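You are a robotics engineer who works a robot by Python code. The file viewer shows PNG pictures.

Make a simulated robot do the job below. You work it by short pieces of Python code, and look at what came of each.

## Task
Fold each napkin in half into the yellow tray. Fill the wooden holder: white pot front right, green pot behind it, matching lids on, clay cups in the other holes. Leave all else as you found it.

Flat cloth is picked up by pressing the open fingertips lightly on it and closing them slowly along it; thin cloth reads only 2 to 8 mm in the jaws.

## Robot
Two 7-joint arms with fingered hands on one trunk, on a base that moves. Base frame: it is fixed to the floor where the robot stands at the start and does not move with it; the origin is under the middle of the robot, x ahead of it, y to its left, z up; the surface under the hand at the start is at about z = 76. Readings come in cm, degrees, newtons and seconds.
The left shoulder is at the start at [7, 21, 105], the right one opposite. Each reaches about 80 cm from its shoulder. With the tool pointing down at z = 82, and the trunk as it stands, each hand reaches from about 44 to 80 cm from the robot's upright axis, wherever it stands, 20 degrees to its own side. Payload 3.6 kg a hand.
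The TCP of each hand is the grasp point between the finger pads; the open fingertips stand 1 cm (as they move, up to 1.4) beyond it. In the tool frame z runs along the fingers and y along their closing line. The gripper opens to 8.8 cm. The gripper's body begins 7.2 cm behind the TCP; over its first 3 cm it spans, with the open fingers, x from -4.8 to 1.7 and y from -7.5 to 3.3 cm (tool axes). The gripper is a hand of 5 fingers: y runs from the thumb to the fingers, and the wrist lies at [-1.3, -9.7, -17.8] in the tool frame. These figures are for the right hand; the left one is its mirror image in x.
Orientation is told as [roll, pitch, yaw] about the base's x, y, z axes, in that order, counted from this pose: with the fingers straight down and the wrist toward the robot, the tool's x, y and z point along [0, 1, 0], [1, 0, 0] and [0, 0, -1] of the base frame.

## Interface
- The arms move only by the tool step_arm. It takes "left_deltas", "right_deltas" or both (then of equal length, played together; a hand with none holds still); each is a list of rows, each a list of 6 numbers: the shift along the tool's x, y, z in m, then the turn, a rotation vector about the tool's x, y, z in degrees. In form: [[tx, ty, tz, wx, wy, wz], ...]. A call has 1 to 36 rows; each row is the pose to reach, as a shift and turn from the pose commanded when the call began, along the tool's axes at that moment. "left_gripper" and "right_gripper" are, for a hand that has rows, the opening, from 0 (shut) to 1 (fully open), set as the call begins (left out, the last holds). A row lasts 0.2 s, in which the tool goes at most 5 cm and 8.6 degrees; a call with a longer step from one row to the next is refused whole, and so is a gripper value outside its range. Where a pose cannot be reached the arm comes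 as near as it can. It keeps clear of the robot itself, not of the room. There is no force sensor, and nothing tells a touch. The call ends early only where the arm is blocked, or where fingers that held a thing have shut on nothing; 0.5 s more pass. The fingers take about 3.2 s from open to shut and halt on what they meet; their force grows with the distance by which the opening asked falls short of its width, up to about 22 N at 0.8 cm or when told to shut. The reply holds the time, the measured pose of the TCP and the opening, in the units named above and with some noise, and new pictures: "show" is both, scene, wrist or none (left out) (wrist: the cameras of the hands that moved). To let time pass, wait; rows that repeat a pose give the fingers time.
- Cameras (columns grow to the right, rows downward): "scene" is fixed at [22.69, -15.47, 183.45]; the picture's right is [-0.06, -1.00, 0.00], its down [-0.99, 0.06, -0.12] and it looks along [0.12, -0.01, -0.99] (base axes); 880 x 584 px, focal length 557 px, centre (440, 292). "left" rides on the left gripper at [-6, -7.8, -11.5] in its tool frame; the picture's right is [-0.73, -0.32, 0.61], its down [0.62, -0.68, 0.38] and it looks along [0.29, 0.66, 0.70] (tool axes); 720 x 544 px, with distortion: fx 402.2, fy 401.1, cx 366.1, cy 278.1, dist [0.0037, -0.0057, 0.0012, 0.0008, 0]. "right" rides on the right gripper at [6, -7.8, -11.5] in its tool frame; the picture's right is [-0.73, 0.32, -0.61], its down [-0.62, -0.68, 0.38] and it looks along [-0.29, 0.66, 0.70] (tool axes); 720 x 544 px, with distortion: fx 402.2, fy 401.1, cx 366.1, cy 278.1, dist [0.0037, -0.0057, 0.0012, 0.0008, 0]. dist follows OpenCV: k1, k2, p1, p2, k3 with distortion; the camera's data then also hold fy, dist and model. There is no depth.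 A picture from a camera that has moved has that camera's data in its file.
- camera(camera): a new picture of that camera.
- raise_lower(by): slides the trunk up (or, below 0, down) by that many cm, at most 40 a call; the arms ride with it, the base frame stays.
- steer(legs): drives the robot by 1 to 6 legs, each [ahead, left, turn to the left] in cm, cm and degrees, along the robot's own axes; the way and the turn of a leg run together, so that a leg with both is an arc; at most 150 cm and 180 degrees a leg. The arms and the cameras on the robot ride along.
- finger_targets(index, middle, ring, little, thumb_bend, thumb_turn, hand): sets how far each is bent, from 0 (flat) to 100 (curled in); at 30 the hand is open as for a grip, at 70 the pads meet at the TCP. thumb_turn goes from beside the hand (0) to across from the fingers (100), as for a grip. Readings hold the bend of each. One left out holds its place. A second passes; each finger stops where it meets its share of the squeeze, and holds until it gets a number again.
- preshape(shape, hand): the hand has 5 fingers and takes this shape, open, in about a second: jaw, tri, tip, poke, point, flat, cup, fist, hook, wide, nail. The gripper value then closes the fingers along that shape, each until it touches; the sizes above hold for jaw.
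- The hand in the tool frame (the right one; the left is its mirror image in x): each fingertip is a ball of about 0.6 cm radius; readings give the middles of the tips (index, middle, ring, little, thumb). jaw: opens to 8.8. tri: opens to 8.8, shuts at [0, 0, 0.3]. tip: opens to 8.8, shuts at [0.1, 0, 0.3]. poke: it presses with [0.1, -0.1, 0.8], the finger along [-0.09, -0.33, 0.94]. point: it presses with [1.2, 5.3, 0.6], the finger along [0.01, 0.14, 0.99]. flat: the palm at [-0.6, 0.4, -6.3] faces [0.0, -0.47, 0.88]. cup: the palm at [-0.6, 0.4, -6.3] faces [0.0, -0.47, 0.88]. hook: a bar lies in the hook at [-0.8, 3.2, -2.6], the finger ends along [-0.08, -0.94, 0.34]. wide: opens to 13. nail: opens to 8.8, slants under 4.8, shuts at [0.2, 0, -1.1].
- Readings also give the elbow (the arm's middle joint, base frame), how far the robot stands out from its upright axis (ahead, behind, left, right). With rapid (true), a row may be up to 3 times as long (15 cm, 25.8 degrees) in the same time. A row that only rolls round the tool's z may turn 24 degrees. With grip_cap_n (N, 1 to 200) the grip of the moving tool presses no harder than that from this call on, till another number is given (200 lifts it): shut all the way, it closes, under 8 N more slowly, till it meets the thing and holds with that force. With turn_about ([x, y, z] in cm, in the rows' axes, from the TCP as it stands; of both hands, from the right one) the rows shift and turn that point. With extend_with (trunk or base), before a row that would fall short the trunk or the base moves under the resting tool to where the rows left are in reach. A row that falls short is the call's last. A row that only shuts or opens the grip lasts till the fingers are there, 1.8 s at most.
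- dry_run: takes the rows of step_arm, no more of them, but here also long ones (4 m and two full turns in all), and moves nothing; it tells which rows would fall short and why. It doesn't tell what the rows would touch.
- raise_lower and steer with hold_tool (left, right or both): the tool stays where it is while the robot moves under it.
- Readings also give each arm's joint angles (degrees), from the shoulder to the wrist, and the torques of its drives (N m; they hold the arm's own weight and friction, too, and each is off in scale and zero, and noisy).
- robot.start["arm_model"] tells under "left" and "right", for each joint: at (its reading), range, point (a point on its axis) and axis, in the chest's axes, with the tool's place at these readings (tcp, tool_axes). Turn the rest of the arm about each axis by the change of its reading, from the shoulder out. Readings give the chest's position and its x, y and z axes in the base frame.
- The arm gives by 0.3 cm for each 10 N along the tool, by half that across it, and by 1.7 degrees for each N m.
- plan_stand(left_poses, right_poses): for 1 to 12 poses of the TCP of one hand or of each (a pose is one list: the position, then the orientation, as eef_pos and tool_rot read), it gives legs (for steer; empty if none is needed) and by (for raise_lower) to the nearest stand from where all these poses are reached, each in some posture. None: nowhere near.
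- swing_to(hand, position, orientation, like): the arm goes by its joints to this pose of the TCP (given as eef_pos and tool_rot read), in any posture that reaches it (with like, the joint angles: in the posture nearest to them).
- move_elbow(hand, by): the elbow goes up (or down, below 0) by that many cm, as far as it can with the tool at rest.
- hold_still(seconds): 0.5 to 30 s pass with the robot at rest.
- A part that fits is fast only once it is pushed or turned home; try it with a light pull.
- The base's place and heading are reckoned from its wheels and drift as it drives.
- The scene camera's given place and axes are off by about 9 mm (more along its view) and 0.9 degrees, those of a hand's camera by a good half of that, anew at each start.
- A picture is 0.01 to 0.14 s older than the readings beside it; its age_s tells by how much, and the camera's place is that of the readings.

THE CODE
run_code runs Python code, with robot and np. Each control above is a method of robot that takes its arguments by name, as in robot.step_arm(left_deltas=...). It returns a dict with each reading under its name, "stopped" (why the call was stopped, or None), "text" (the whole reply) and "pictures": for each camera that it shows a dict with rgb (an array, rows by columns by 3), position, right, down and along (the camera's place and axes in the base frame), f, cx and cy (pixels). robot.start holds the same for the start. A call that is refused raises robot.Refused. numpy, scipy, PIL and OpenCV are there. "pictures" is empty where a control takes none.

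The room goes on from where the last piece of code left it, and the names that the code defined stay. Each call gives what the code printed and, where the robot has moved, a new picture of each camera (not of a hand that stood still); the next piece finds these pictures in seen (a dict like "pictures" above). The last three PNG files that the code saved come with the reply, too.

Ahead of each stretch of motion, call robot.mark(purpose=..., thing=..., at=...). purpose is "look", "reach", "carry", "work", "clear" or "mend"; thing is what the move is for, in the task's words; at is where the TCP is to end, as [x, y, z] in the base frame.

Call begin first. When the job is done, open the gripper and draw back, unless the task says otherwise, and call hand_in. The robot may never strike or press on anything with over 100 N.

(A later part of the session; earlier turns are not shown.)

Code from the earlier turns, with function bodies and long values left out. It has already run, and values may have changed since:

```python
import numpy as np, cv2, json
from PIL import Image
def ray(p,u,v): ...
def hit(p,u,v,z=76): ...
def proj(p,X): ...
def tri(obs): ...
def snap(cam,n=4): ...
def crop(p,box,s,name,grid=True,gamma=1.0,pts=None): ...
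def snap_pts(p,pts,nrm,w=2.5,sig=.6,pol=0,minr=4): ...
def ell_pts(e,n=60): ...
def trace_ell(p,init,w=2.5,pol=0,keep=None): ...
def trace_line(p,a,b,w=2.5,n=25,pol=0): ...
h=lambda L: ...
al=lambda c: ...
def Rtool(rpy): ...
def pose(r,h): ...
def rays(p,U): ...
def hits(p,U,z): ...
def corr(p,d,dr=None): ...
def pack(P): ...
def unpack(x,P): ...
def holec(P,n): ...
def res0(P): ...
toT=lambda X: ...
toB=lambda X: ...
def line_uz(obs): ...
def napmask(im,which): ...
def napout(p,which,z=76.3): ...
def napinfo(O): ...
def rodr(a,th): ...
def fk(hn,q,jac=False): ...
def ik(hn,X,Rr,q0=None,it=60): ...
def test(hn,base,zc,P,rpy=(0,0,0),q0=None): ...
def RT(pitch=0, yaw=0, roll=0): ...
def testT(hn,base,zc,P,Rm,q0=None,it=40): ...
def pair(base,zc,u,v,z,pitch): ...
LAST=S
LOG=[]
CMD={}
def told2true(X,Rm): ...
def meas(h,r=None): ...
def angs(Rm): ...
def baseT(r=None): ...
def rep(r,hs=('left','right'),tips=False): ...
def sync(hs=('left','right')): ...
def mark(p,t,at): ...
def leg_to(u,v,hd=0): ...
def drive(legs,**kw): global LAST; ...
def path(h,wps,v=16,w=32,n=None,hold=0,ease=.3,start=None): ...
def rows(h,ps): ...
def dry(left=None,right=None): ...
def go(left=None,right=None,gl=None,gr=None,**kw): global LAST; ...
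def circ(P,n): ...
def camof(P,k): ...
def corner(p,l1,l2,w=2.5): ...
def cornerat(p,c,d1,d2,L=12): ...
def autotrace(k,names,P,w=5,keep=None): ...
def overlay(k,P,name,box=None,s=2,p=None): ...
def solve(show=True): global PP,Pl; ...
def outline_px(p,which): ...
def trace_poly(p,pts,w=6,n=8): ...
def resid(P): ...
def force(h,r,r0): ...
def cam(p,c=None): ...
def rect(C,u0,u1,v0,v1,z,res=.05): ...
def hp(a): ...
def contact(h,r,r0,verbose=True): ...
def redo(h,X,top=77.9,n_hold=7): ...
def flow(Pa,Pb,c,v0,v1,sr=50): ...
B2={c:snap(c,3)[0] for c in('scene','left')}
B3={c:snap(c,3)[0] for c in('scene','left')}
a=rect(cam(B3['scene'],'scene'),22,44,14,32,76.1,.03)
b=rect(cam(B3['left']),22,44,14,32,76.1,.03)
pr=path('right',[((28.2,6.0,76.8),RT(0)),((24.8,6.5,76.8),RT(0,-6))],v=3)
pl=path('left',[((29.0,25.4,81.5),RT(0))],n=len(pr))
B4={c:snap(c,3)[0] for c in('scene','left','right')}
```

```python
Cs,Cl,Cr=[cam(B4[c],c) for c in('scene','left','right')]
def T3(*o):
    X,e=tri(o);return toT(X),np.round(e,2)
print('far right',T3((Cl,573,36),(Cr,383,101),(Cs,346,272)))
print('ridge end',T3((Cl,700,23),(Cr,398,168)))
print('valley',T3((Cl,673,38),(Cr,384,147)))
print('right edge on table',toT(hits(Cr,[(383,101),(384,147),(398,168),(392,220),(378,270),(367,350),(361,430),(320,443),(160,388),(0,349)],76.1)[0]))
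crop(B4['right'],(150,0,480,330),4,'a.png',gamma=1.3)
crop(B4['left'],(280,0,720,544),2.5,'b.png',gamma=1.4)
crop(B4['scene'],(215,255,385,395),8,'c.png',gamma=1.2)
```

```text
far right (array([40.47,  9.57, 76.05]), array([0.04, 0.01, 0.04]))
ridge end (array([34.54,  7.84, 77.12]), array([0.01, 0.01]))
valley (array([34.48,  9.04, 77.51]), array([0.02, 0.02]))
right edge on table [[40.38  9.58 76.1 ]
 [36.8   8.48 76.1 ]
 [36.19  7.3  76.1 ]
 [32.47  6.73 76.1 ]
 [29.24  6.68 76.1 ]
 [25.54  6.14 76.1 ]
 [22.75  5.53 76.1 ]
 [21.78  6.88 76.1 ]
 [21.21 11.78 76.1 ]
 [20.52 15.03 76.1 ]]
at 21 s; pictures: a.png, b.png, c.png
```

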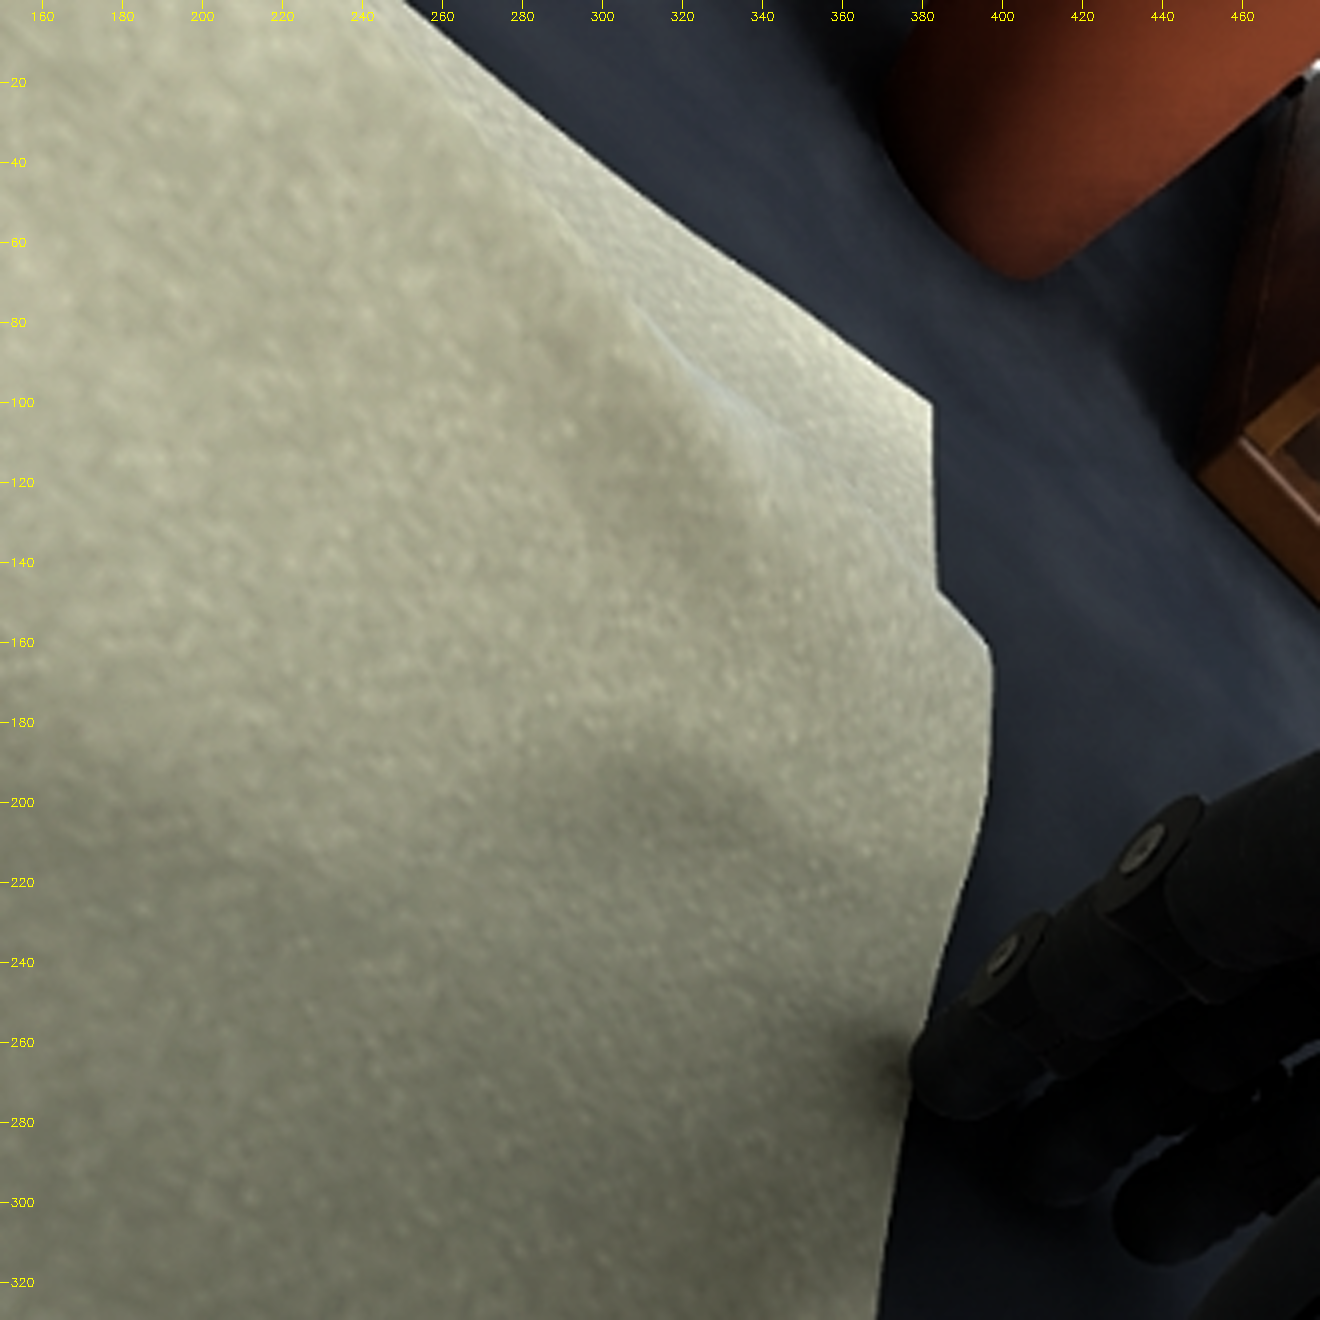

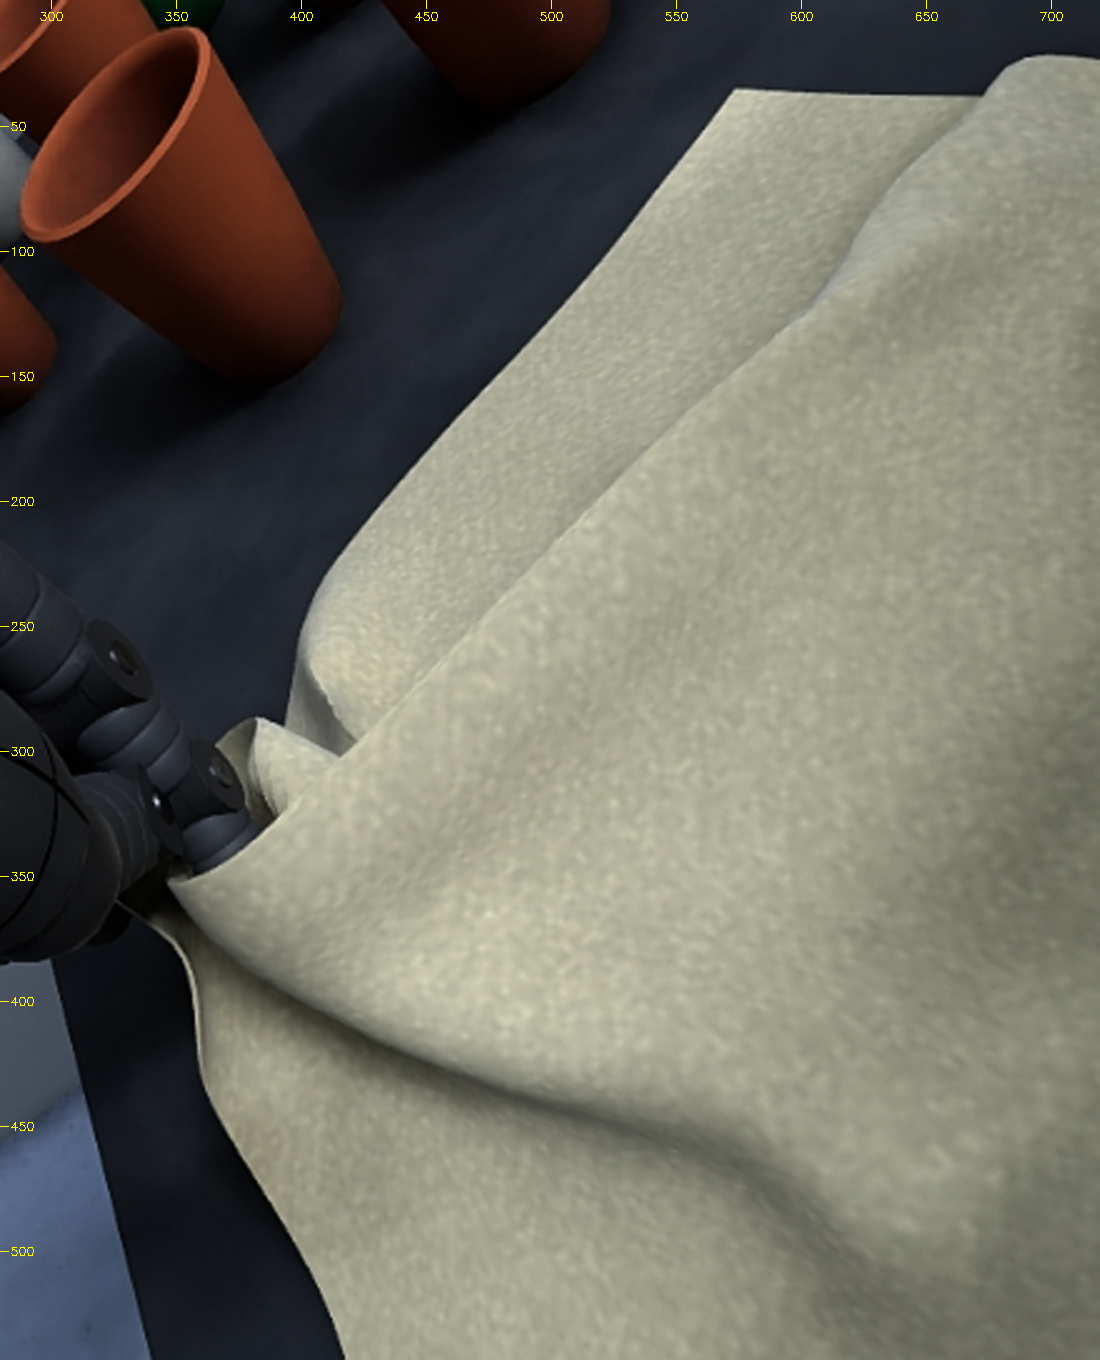

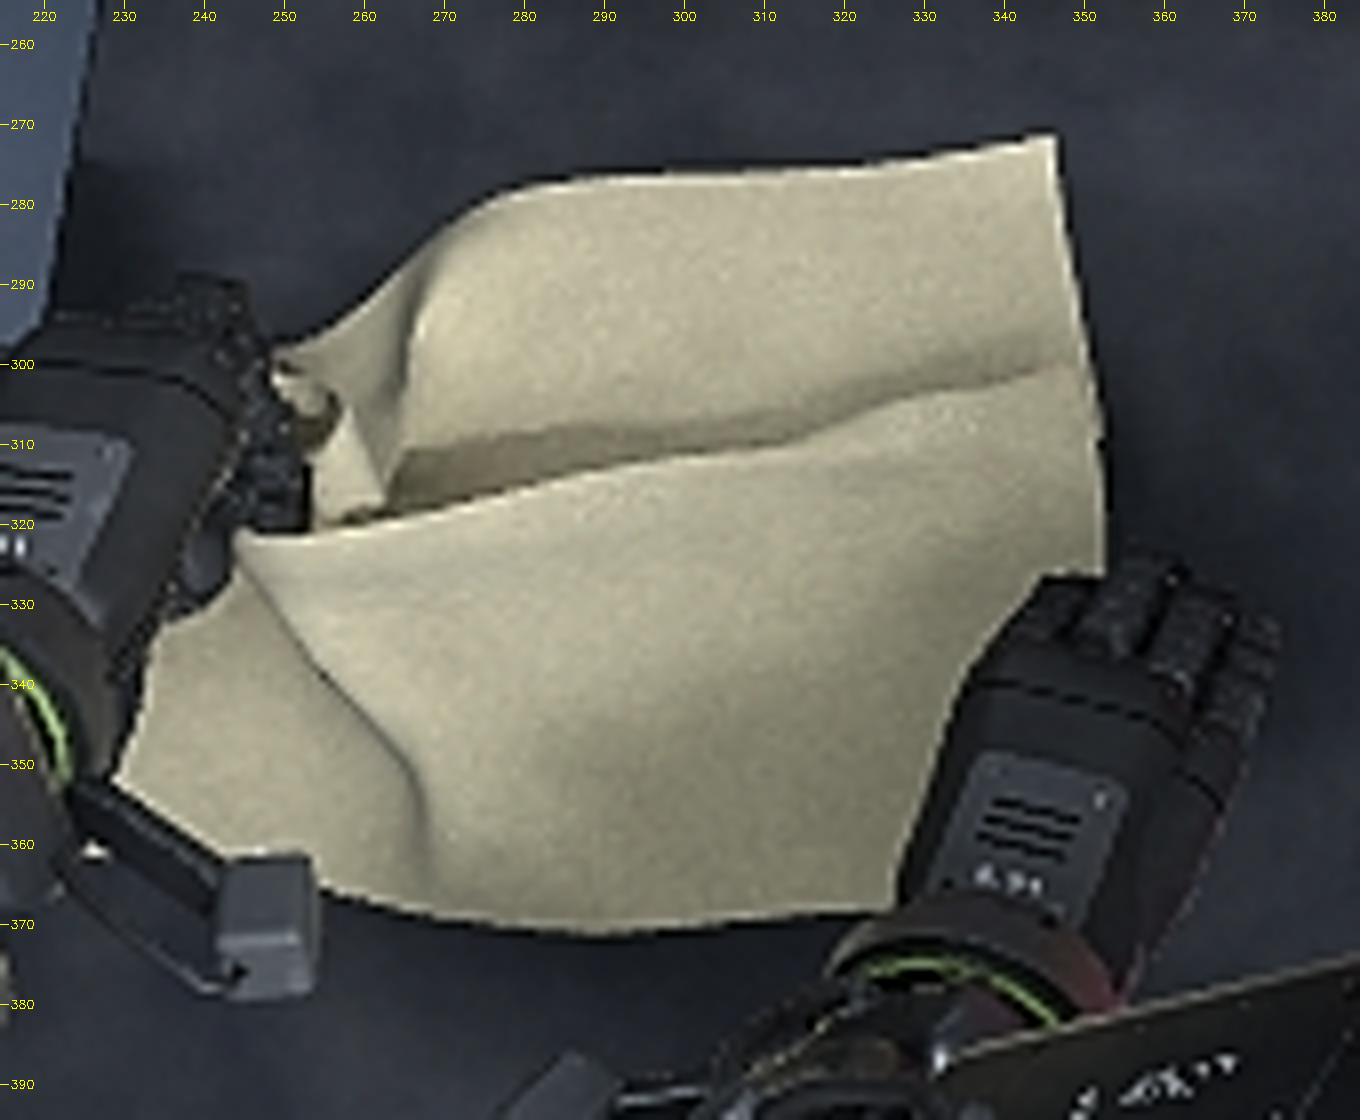

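```python
mark('mend','cream napkin',(33.5,10.4,77.1))
pr=path('right',[((25.5,6.7,78.8),RT(0,-4)),((31.5,9.6,79.8),RT(0,6)),((33.5,10.4,79),RT(0,10)),((33.5,10.4,77.1),RT(0,10))],v=8)
t=dry(None,pr);print(t)
if t.startswith('every'):
    rep(go(None,pr,None,.58),hs=['right'],tips=True)
    B5={c:snap(c,3)[0] for c in('scene','left','right')}
    crop(B5['left'],(280,0,720,544),2,'b.png',gamma=1.4)
```

```text
every row is in reach
right fingertips at the last pose, as now bent (base frame): [[38.8, 4.6, 77.3], [38.8, 3.1, 77.2], [38.8, 1.8, 77.6], [38.8, 0.5, 78.9], [30.5, 4.2, 77.3]]
t 23.9 stopped None base [-17.07   2.02  -0.22] chest z 105.14
  right [33.63 10.42 77.51] p/y/r [ 0.8   9.78 -0.3 ] w 5.04 q [97.0, 4.0, -116.0, 96.0, 53.0, -64.0, 99.0] tq [13.47, 0.87, 6.14, -1.13, -0.47, -0.17, 0.0]
     off cmd [0.13 0.02 0.41]
     tips [[0.45, 3.16, 0.33], [-1.02, 3.26, 0.38], [-2.32, 3.23, 0.03], [-3.64, 3.38, -0.99], [0.0, -3.18, 0.22]] [47.0, 47.0, 47.0, 46.0, 47.0, 100.0]
  !! ["right joints allow a turn about the tool's z of: [60.0, -50.0]"]
at 24 s; pictures: scene, right, b.png
```

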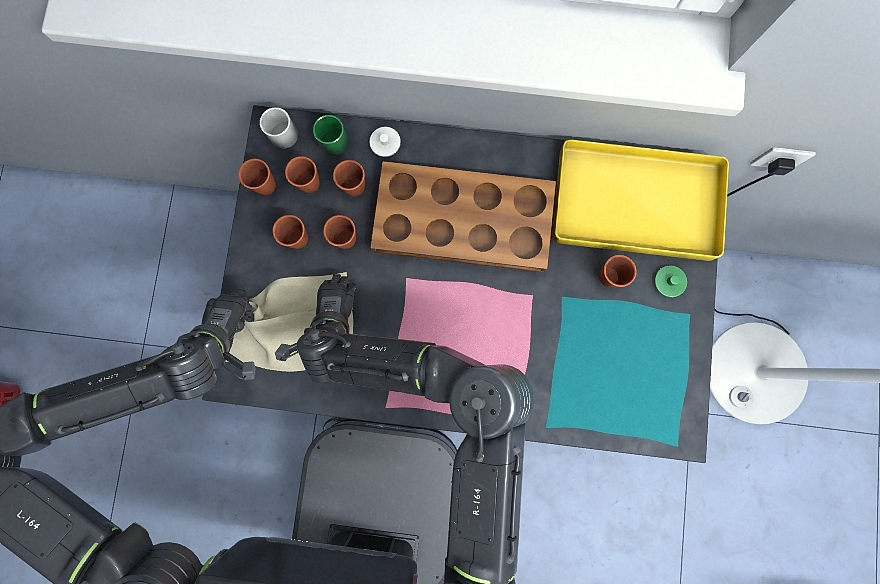

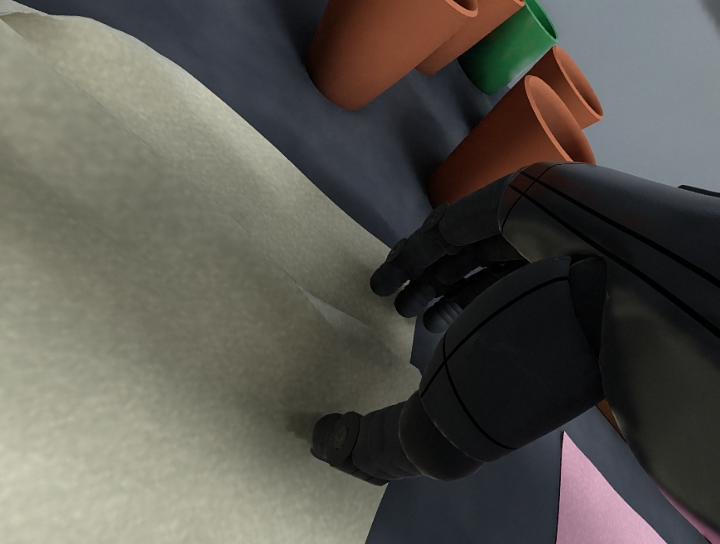

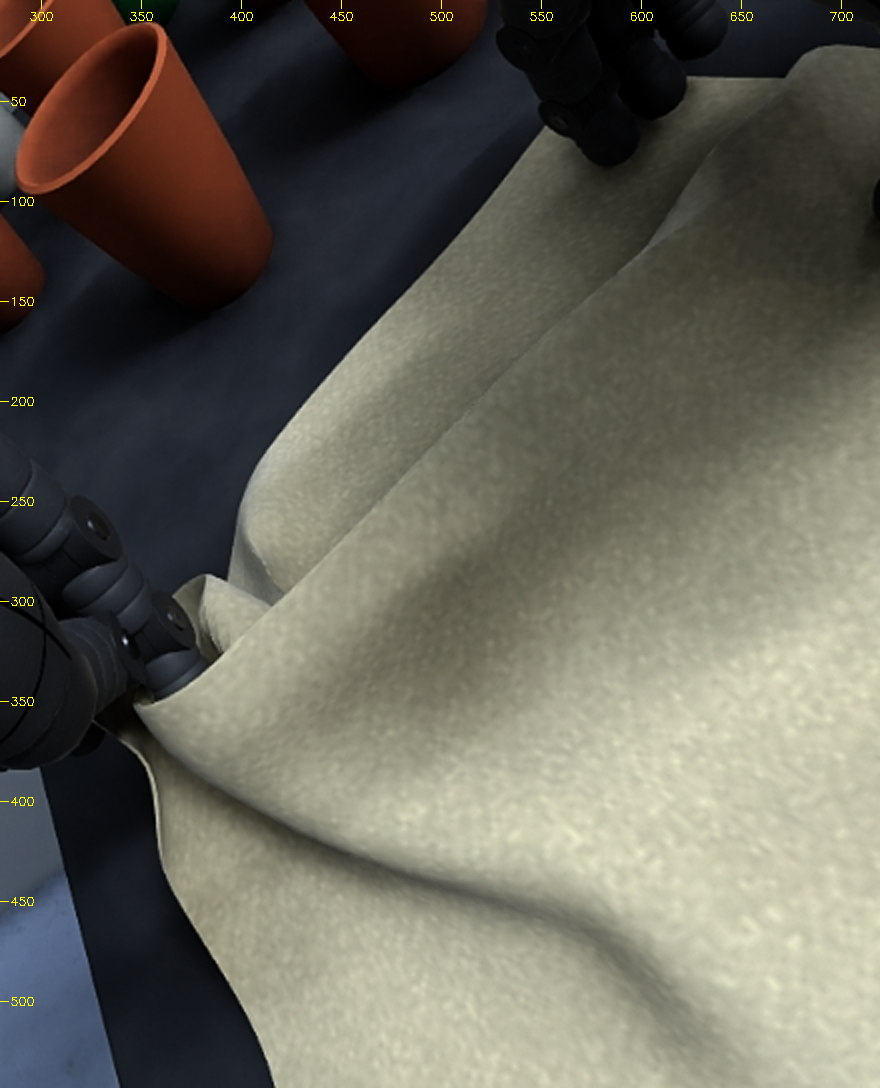

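```python
def go(left=None,right=None,gl=None,gr=None,**kw):
    global LAST
    ps={h:list(p) for h,p in(('left',left),('right',right)) if p};n=max(len(p) for p in ps.values())
    for h,p in ps.items():
        p+=[p[-1]]*(n-len(p));kw[h+'_deltas']=rows(h,p)
    if gl is not None: kw['left_gripper']=float(gl)
    if gr is not None: kw['right_gripper']=float(gr)
    LAST=robot.step_arm(**kw);LOG.append(LAST)
    for h,p in ps.items():
        CMD[h]=p[-1]
        if np.linalg.norm(meas(h)[0]-p[-1][0])>1.0: print('SHORT',h,meas(h)[0]-p[-1][0])
    if LAST['stopped']: print('STOPPED',LAST['stopped']);sync()
    return LAST
sync(['right'])
mark('mend','cream napkin',(33.5,10.4,77.0))
rep(go(None,path('right',[((33.5,10.4,77.0),RT(.3,10))],n=2,hold=9),None,0,grip_cap_n=7),hs=['right'],tips=True)
B6={c:snap(c,3)[0] for c in('scene','left','right')}
crop(B6['left'],(280,0,720,544),2,'b.png',gamma=1.0)
```

```text
t 26.7 stopped None base [-17.07   2.02  -0.22] chest z 105.14
  right [33.48 10.38 77.14] p/y/r [ 0.3   9.88 -0.3 ] w 0.0 q [97.0, 4.0, -116.0, 96.0, 53.0, -64.0, 99.0] tq [11.7, 0.24, 4.35, -0.78, 0.05, -0.13, -0.04]
     off cmd [-0.02 -0.02  0.14]
     tips [[0.51, 0.55, 0.3], [-1.05, 0.36, 0.45], [-2.33, -0.11, 0.08], [-3.66, -0.05, -1.05], [0.17, -0.54, 0.3]] [70.0, 70.0, 72.0, 72.0, 70.0, 100.0]
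  !! ["right joints allow a turn about the tool's z of: [60.0, -50.0]"]
at 27 s; pictures: scene, right, b.png
```

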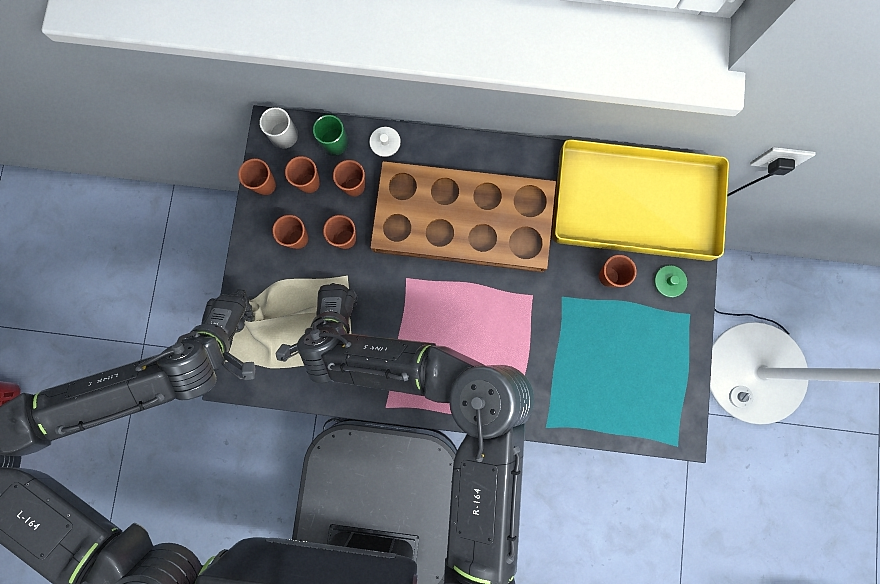

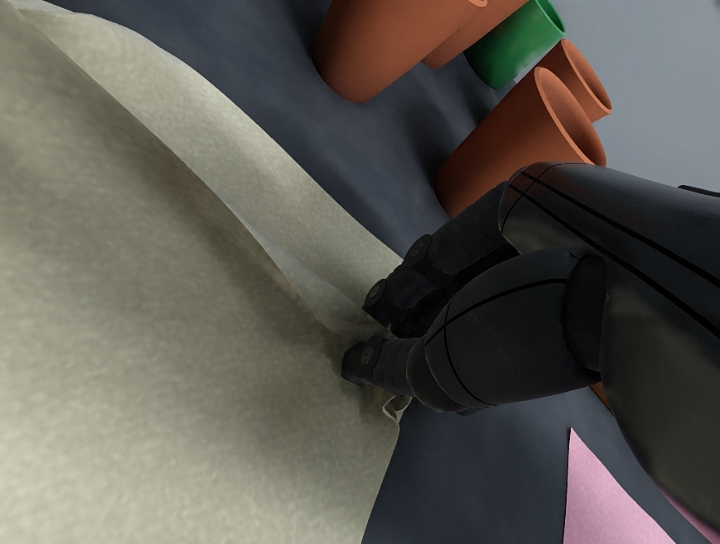

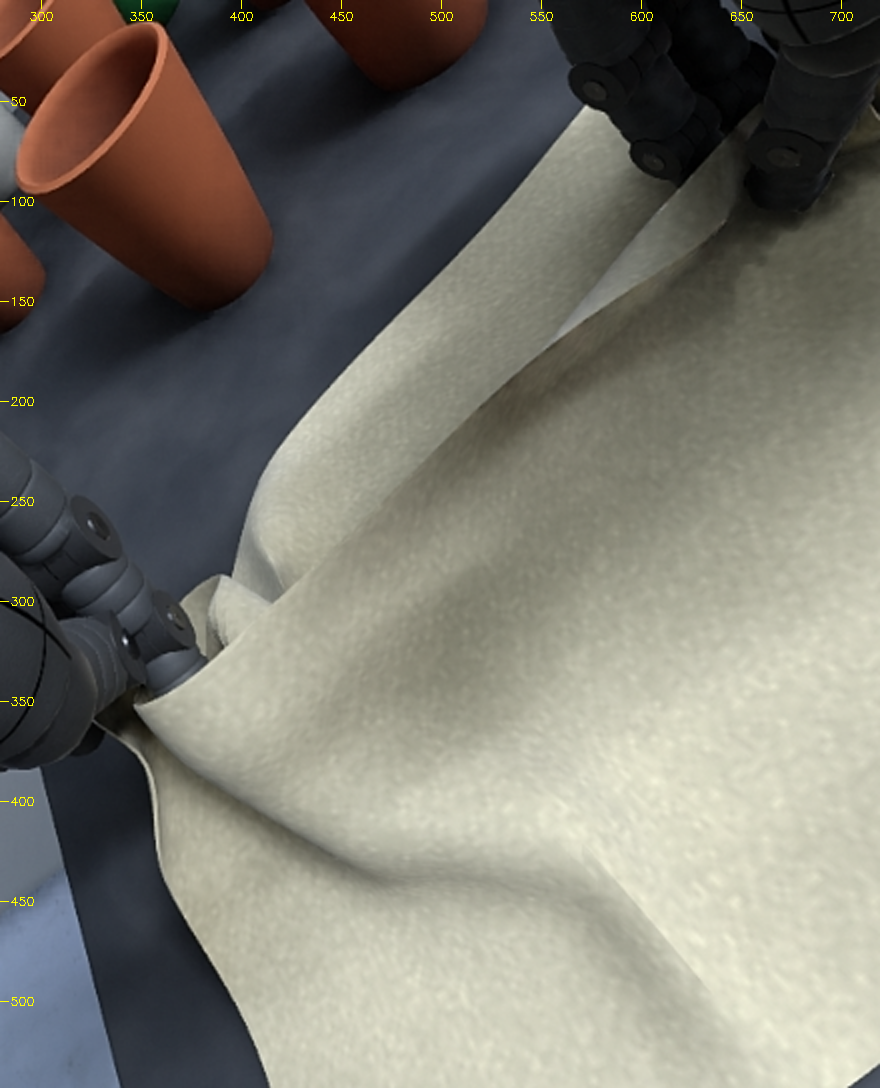

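```python
mark('carry','cream napkin',(29.5,7,83))
pr=path('right',[((33.0,10.0,79.5),RT(0,8)),((29.8,7.2,83),RT(0,0))],v=6)
pl=path('left',[((29.0,25.4,83),RT(0))],n=len(pr))
rep(go(pl,pr),tips=True)
B7={c:snap(c,3)[0] for c in('scene','left','right')}
crop(B7['scene'],(215,255,385,395),7,'c.png',gamma=1.2)
```

```text
t 29.5 stopped None base [-17.07   2.02  -0.22] chest z 104.92
  left [29.01 25.24 83.03] p/y/r [-0.1  -0.02  0.  ] w 0.44 q [105.0, 68.0, -116.0, 132.0, 50.0, -64.0, 75.0] tq [9.78, 0.12, 4.99, -0.96, -0.67, -1.02, -0.16]
     off cmd [ 0.01 -0.16  0.03]
     tips [[-0.41, -0.52, -0.11], [0.87, 1.89, 0.33], [2.33, 0.76, 0.05], [3.45, 0.86, -0.98], [0.3, 1.44, -0.64]] [74.0, 59.0, 69.0, 70.0, 78.0, 100.0]
  right [29.74  7.28 83.02] p/y/r [-0.2  -0.02  0.1 ] w 0.0 q [108.0, 8.0, -114.0, 110.0, 62.0, -73.0, 111.0] tq [12.42, 3.47, 3.5, -1.55, -0.19, -1.45, -0.11]
     off cmd [-0.06  0.08  0.02]
     tips [[0.55, 0.66, 0.31], [-0.93, 0.14, 0.2], [-2.34, -0.21, 0.08], [-3.66, -0.05, -1.05], [0.26, -0.41, 0.34]] [69.0, 71.0, 72.0, 72.0, 70.0, 100.0]
  !! ["left joints allow a turn about the tool's z of: [150.0, -100.0]", "right joints allow a turn about the tool's z of: [60.0, -60.0]"]
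at 29 s; pictures: scene, right, left, c.png
```

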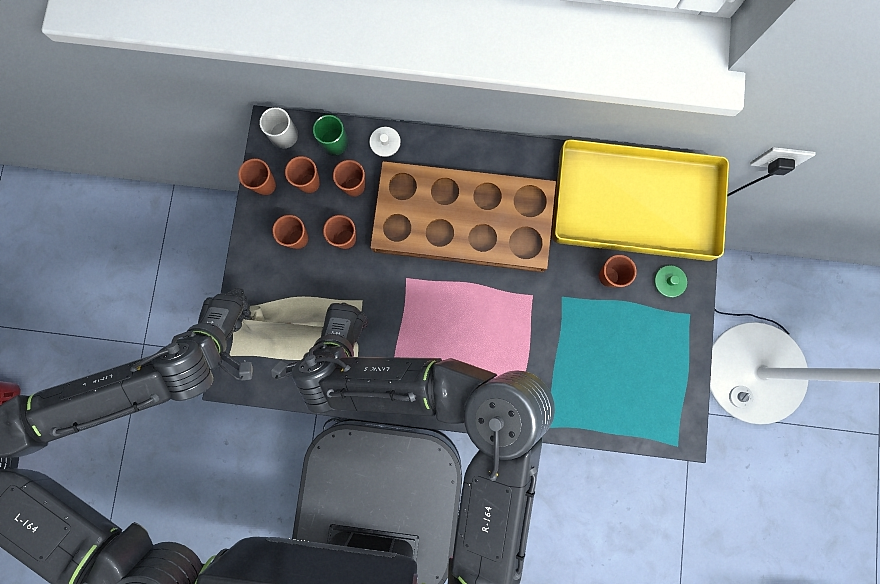

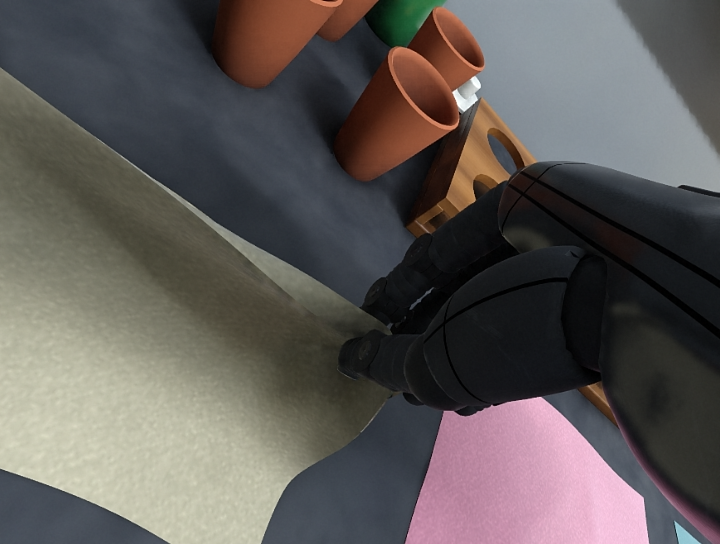

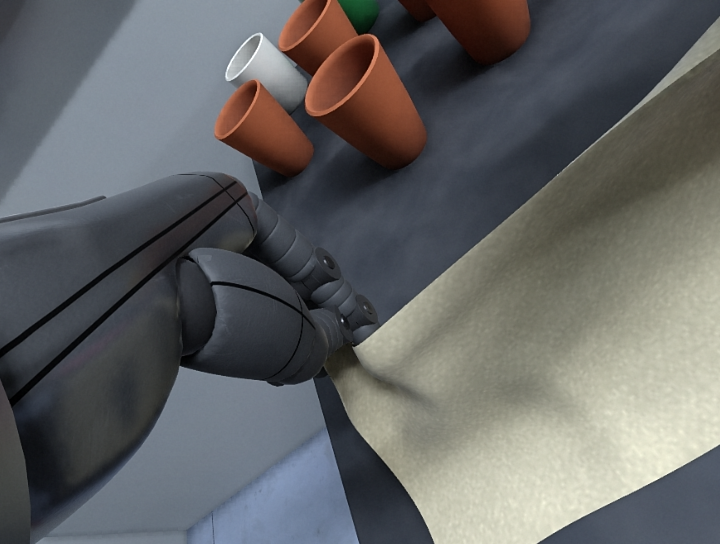

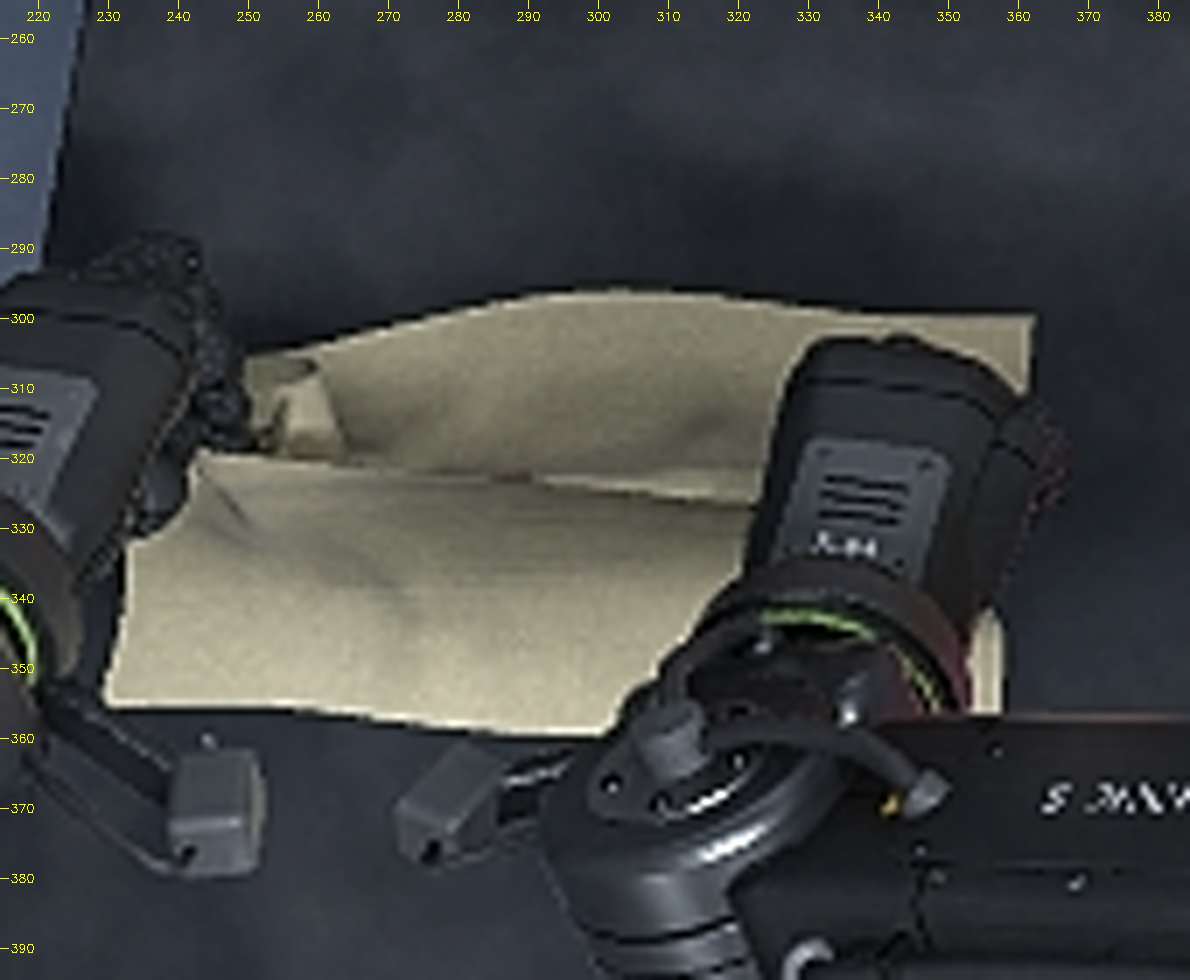

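```python
mark('carry','cream napkin',(34,7.7,95))
pr=path('right',[((29.8,7.6,88),RT(3)),((34,7.55,95),RT(10))],v=9)
pl=path('left',[((29.4,25.2,88),RT(3)),((33.6,25.2,95),RT(10))],n=len(pr))
t=dry(pl,pr);print(t)
if t.startswith('every'):
    rep(go(pl,pr),tips=True)
    B8={c:snap(c,3)[0] for c in('scene','left','right')}
    crop(B8['scene'],(185,225,385,395),6,'c.png',gamma=1.0)
```

```text
every row is in reach
left fingertips at the last pose, as now bent (base frame): [[36.8, 18.3, 95.0], [39.4, 19.1, 95.0], [38.4, 20.7, 95.1], [38.6, 21.9, 96.1], [38.6, 18.7, 95.8]]
right fingertips at the last pose, as now bent (base frame): [[35.4, 1.6, 94.8], [34.5, 0.3, 94.7], [33.9, -1.0, 95.0], [33.7, -2.3, 96.0], [34.3, 1.6, 94.6]]
t 32.2 stopped None base [-17.07   2.02  -0.22] chest z 105.02
  left [33.67 25.16 94.99] p/y/r [10.    0.08  0.  ] w 0.44 q [118.0, 67.0, -109.0, 128.0, 59.0, -67.0, 69.0] tq [9.48, -2.64, 5.68, -1.43, -0.69, -0.12, 0.01]
     off cmd [ 0.07 -0.04 -0.01]
     tips [[-0.41, -0.52, -0.11], [0.87, 1.89, 0.33], [2.33, 0.76, 0.05], [3.45, 0.86, -0.98], [0.3, 1.44, -0.64]] [74.0, 59.0, 69.0, 70.0, 78.0, 100.0]
  right [34.    7.57 94.95] p/y/r [ 9.9  -0.02  0.1 ] w 0.0 q [124.0, 8.0, -113.0, 106.0, 70.0, -71.0, 105.0] tq [12.47, 2.62, 4.62, -3.3, -0.45, -0.67, -0.03]
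     off cmd [ 0.    0.02 -0.05]
     tips [[0.55, 0.66, 0.31], [-0.93, 0.14, 0.2], [-2.34, -0.21, 0.08], [-3.66, -0.05, -1.05], [0.26, -0.41, 0.34]] [69.0, 71.0, 72.0, 72.0, 70.0, 100.0]
  !! ["left joints allow a turn about the tool's z of: [130.0, -90.0]", "right joints allow a turn about the tool's z of: [50.0, -140.0]"]
at 33 s; pictures: scene, right, left, c.png
```

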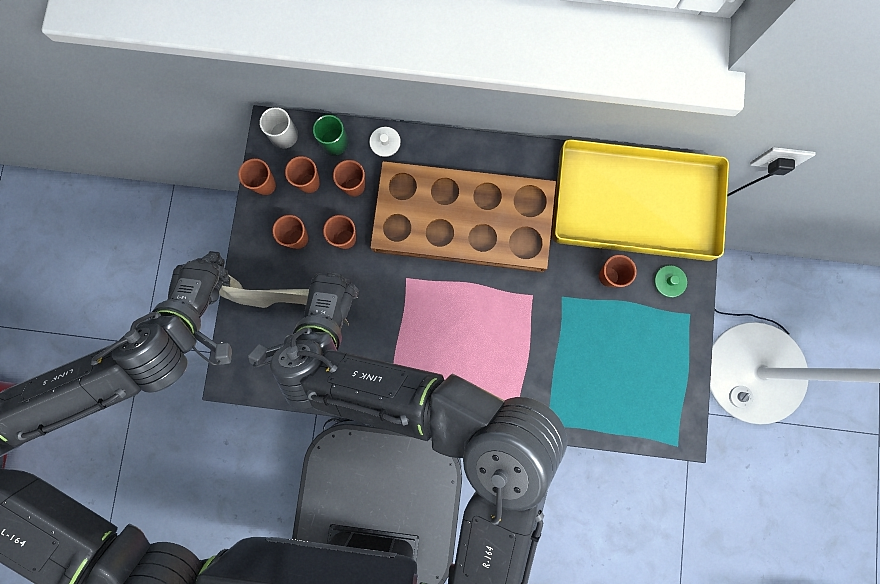

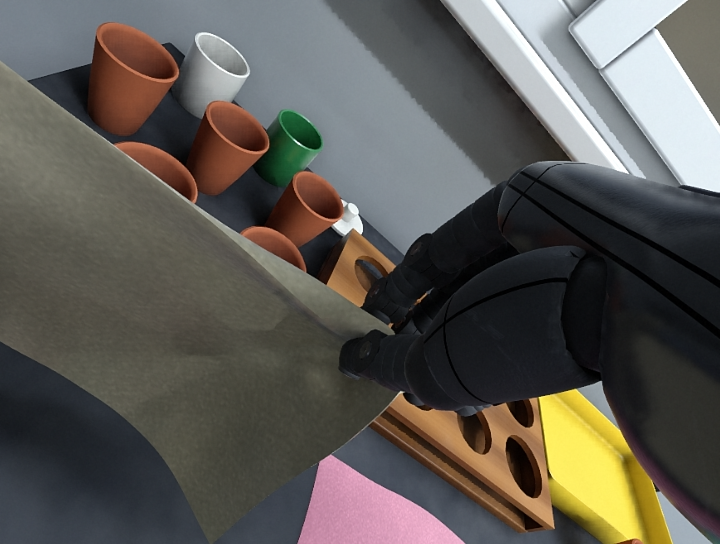

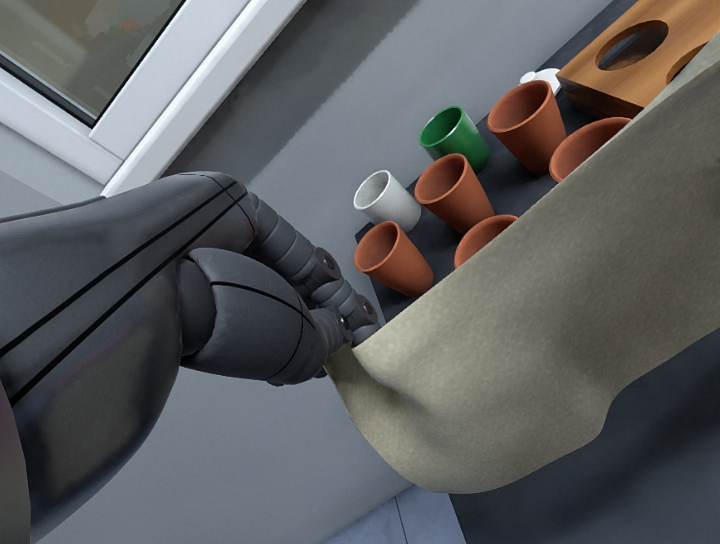

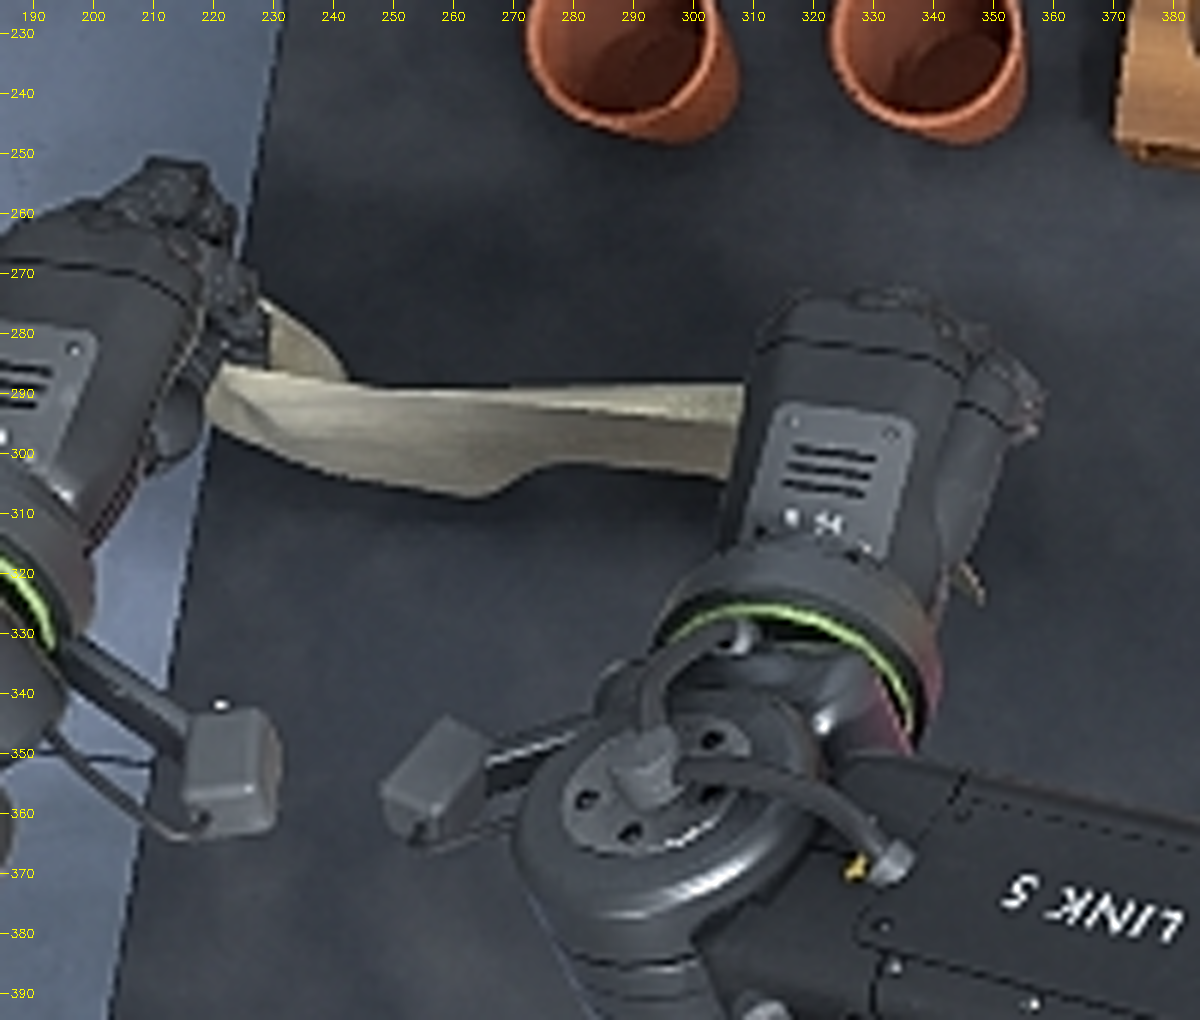

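```python
Cs,Cl,Cr=[cam(B8[c],c) for c in('scene','left','right')]
def hitu(C,px,u):
    D=toT(rays(C,px));o=toT(C['position']);return o+D*((u-o[0])/D[:,0])[:,None]
print('hem right cam',hitu(Cr,[(213,541),(150,440),(80,385),(0,342),(330,455),(398,395)],33.3))
print('hem left cam',hitu(Cl,[(719,329),(612,400),(600,435),(470,492),(400,475),(330,375)],33.0))
print('kink',T3((Cl,600,435),(Cs,264,307)))
for z in(15,20,25,30,35): print(z,toT(hits(Cs,[(297,510),(459,530),(390,426)],z)[0])[:,:2].round(1).tolist())
for base in[(-14,-44,0),(-13,-44,0),(-12,-38,-3),(-10,-34,-5)]:
    print(base,[pair(base,105,*a) for a in[(38,-46,96,10),(55,-46,98,25),(66,-46,95,30),(68,-46,89,30),(62,-46,81,22),(57,-46,77.5,15),(28.3,-45,77,0)]])
```

```text
hem right cam [[33.3   1.06 70.83]
 [33.3  10.17 80.9 ]
 [33.3  14.4  82.35]
 [33.3  18.1  81.96]
 [33.3   4.61 89.21]
 [33.3   6.02 94.82]]
hem left cam [[33.   14.44 82.96]
 [33.   19.98 82.23]
 [33.   21.76 79.15]
 [33.   29.43 81.22]
 [33.   30.06 87.14]
 [33.   26.5  95.66]]
kink (array([31.01, 21.29, 84.96]), array([0.13, 0.13]))
15 [[-22.0, 25.5], [-21.6, -21.9], [5.1, 1.9]]
20 [[-20.6, 24.4], [-20.2, -21.6], [5.7, 1.5]]
25 [[-19.2, 23.3], [-18.8, -21.3], [6.2, 1.1]]
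30 [[-17.8, 22.2], [-17.4, -21.0], [6.8, 0.7]]
35 [[-16.4, 21.1], [-16.1, -20.7], [7.4, 0.3]]
(-14, -44, 0) [[19, 19], [27, 27], [33, 39], [25, 32], [35, 40], [35, 37], [12, 11]]
(-13, -44, 0) [[19, 18], [26, 26], [35, 41], [29, 36], [37, 40], [34, 36], [10, 9]]
(-12, -38, -3) [[19, 18], [22, 30], [33, 42], [28, 40], [33, 40], [29, 38], [12, 6]]
(-10, -34, -5) [[19, 15], [19, 32], [29, 42], [29, 42], [28, 40], [24, 38], [12, 3]]
at 33 s; pictures: none, as the robot has not moved
```

```python
print('wall at floor',toT(hits(Cs,[(0,165),(120,178),(230,190),(735,250),(870,265)],0)[0]))
for zc in(105,100):
  for base in[(-13,-44,0),(-12.5,-40,0),(-10,-35,0),(-10,-34,-5)]:
    print(zc,base,[pair(base,zc,*a) for a in[(40,-46,97,10),(53,-46,97,10),(54,-46,90,10),(67,-46,78,10),(67,-46,78,20),(67,-46,78,30),(28.3,-45,77,0)]])
```

```text
wall at floor [[  73.62  148.53    0.  ]
 [  74.12  106.39    0.  ]
 [  74.56   68.09    0.  ]
 [  74.82 -103.7     0.  ]
 [  75.24 -148.43    0.  ]]
105 (-13, -44, 0) [[20, 19], [25, 25], [27, 28], [-5, -4], [-1, 16], [24, 32], [10, 9]]
105 (-12.5, -40, 0) [[20, 18], [24, 26], [26, 29], [-6, -2], [-2, 30], [17, 39], [13, 6]]
105 (-10, -35, 0) [[21, 16], [23, 25], [23, 29], [-4, 36], [0, 40], [16, 43], [14, 0]]
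105 (-10, -34, -5) [[19, 20], [21, 28], [22, 31], [-1, 9], [22, 37], [26, 42], [12, 3]]
100 (-13, -44, 0) [[20, 19], [24, 24], [26, 26], [-4, -2], [21, 30], [29, 36], [7, 6]]
100 (-12.5, -40, 0) [[20, 18], [23, 24], [25, 27], [-4, 11], [9, 38], [24, 42], [11, 2]]
100 (-10, -35, 0) [[20, 15], [22, 23], [23, 27], [-3, 41], [15, 40], [21, 42], [13, -4]]
100 (-10, -34, -5) [[19, 19], [21, 26], [22, 29], [16, 24], [26, 40], [29, 42], [11, 0]]
at 33 s; pictures: none, as the robot has not moved
```

```python
print([pair((-12.2,-44,0),105,*a) for a in[(66.5,-46,78,20),(66.5,-46,78,23),(67,-46,78,23),(67,-46,78,26)]])
mark('carry','cream napkin',(38.8,-38.4,95))
rep(drive([leg_to(-12.3,-44)]))
B9={c:snap(c,3)[0] for c in('scene','left','right')}
```

```text
[[24, 32], [26, 33], [24, 32], [26, 33]]
t 35.5 stopped None base [-11.73 -44.91   0.38] chest z 105.02
  left [ 38.68 -21.38  94.97] p/y/r [10.    0.18 -0.  ] w 0.44 q [118.0, 67.0, -109.0, 128.0, 59.0, -67.0, 69.0] tq [9.47, -2.44, 5.68, -1.45, -0.59, -0.03, -0.05]
     off cmd [0. 0. 0.]
  right [ 39.03 -38.95  95.03] p/y/r [ 9.8   0.08 -0.2 ] w 0.0 q [124.0, 8.0, -113.0, 106.0, 70.0, -71.0, 105.0] tq [11.97, 2.35, 4.35, -3.15, -0.42, -0.58, -0.06]
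     off cmd [0. 0. 0.]
at 36 s; pictures: scene, right, left
```

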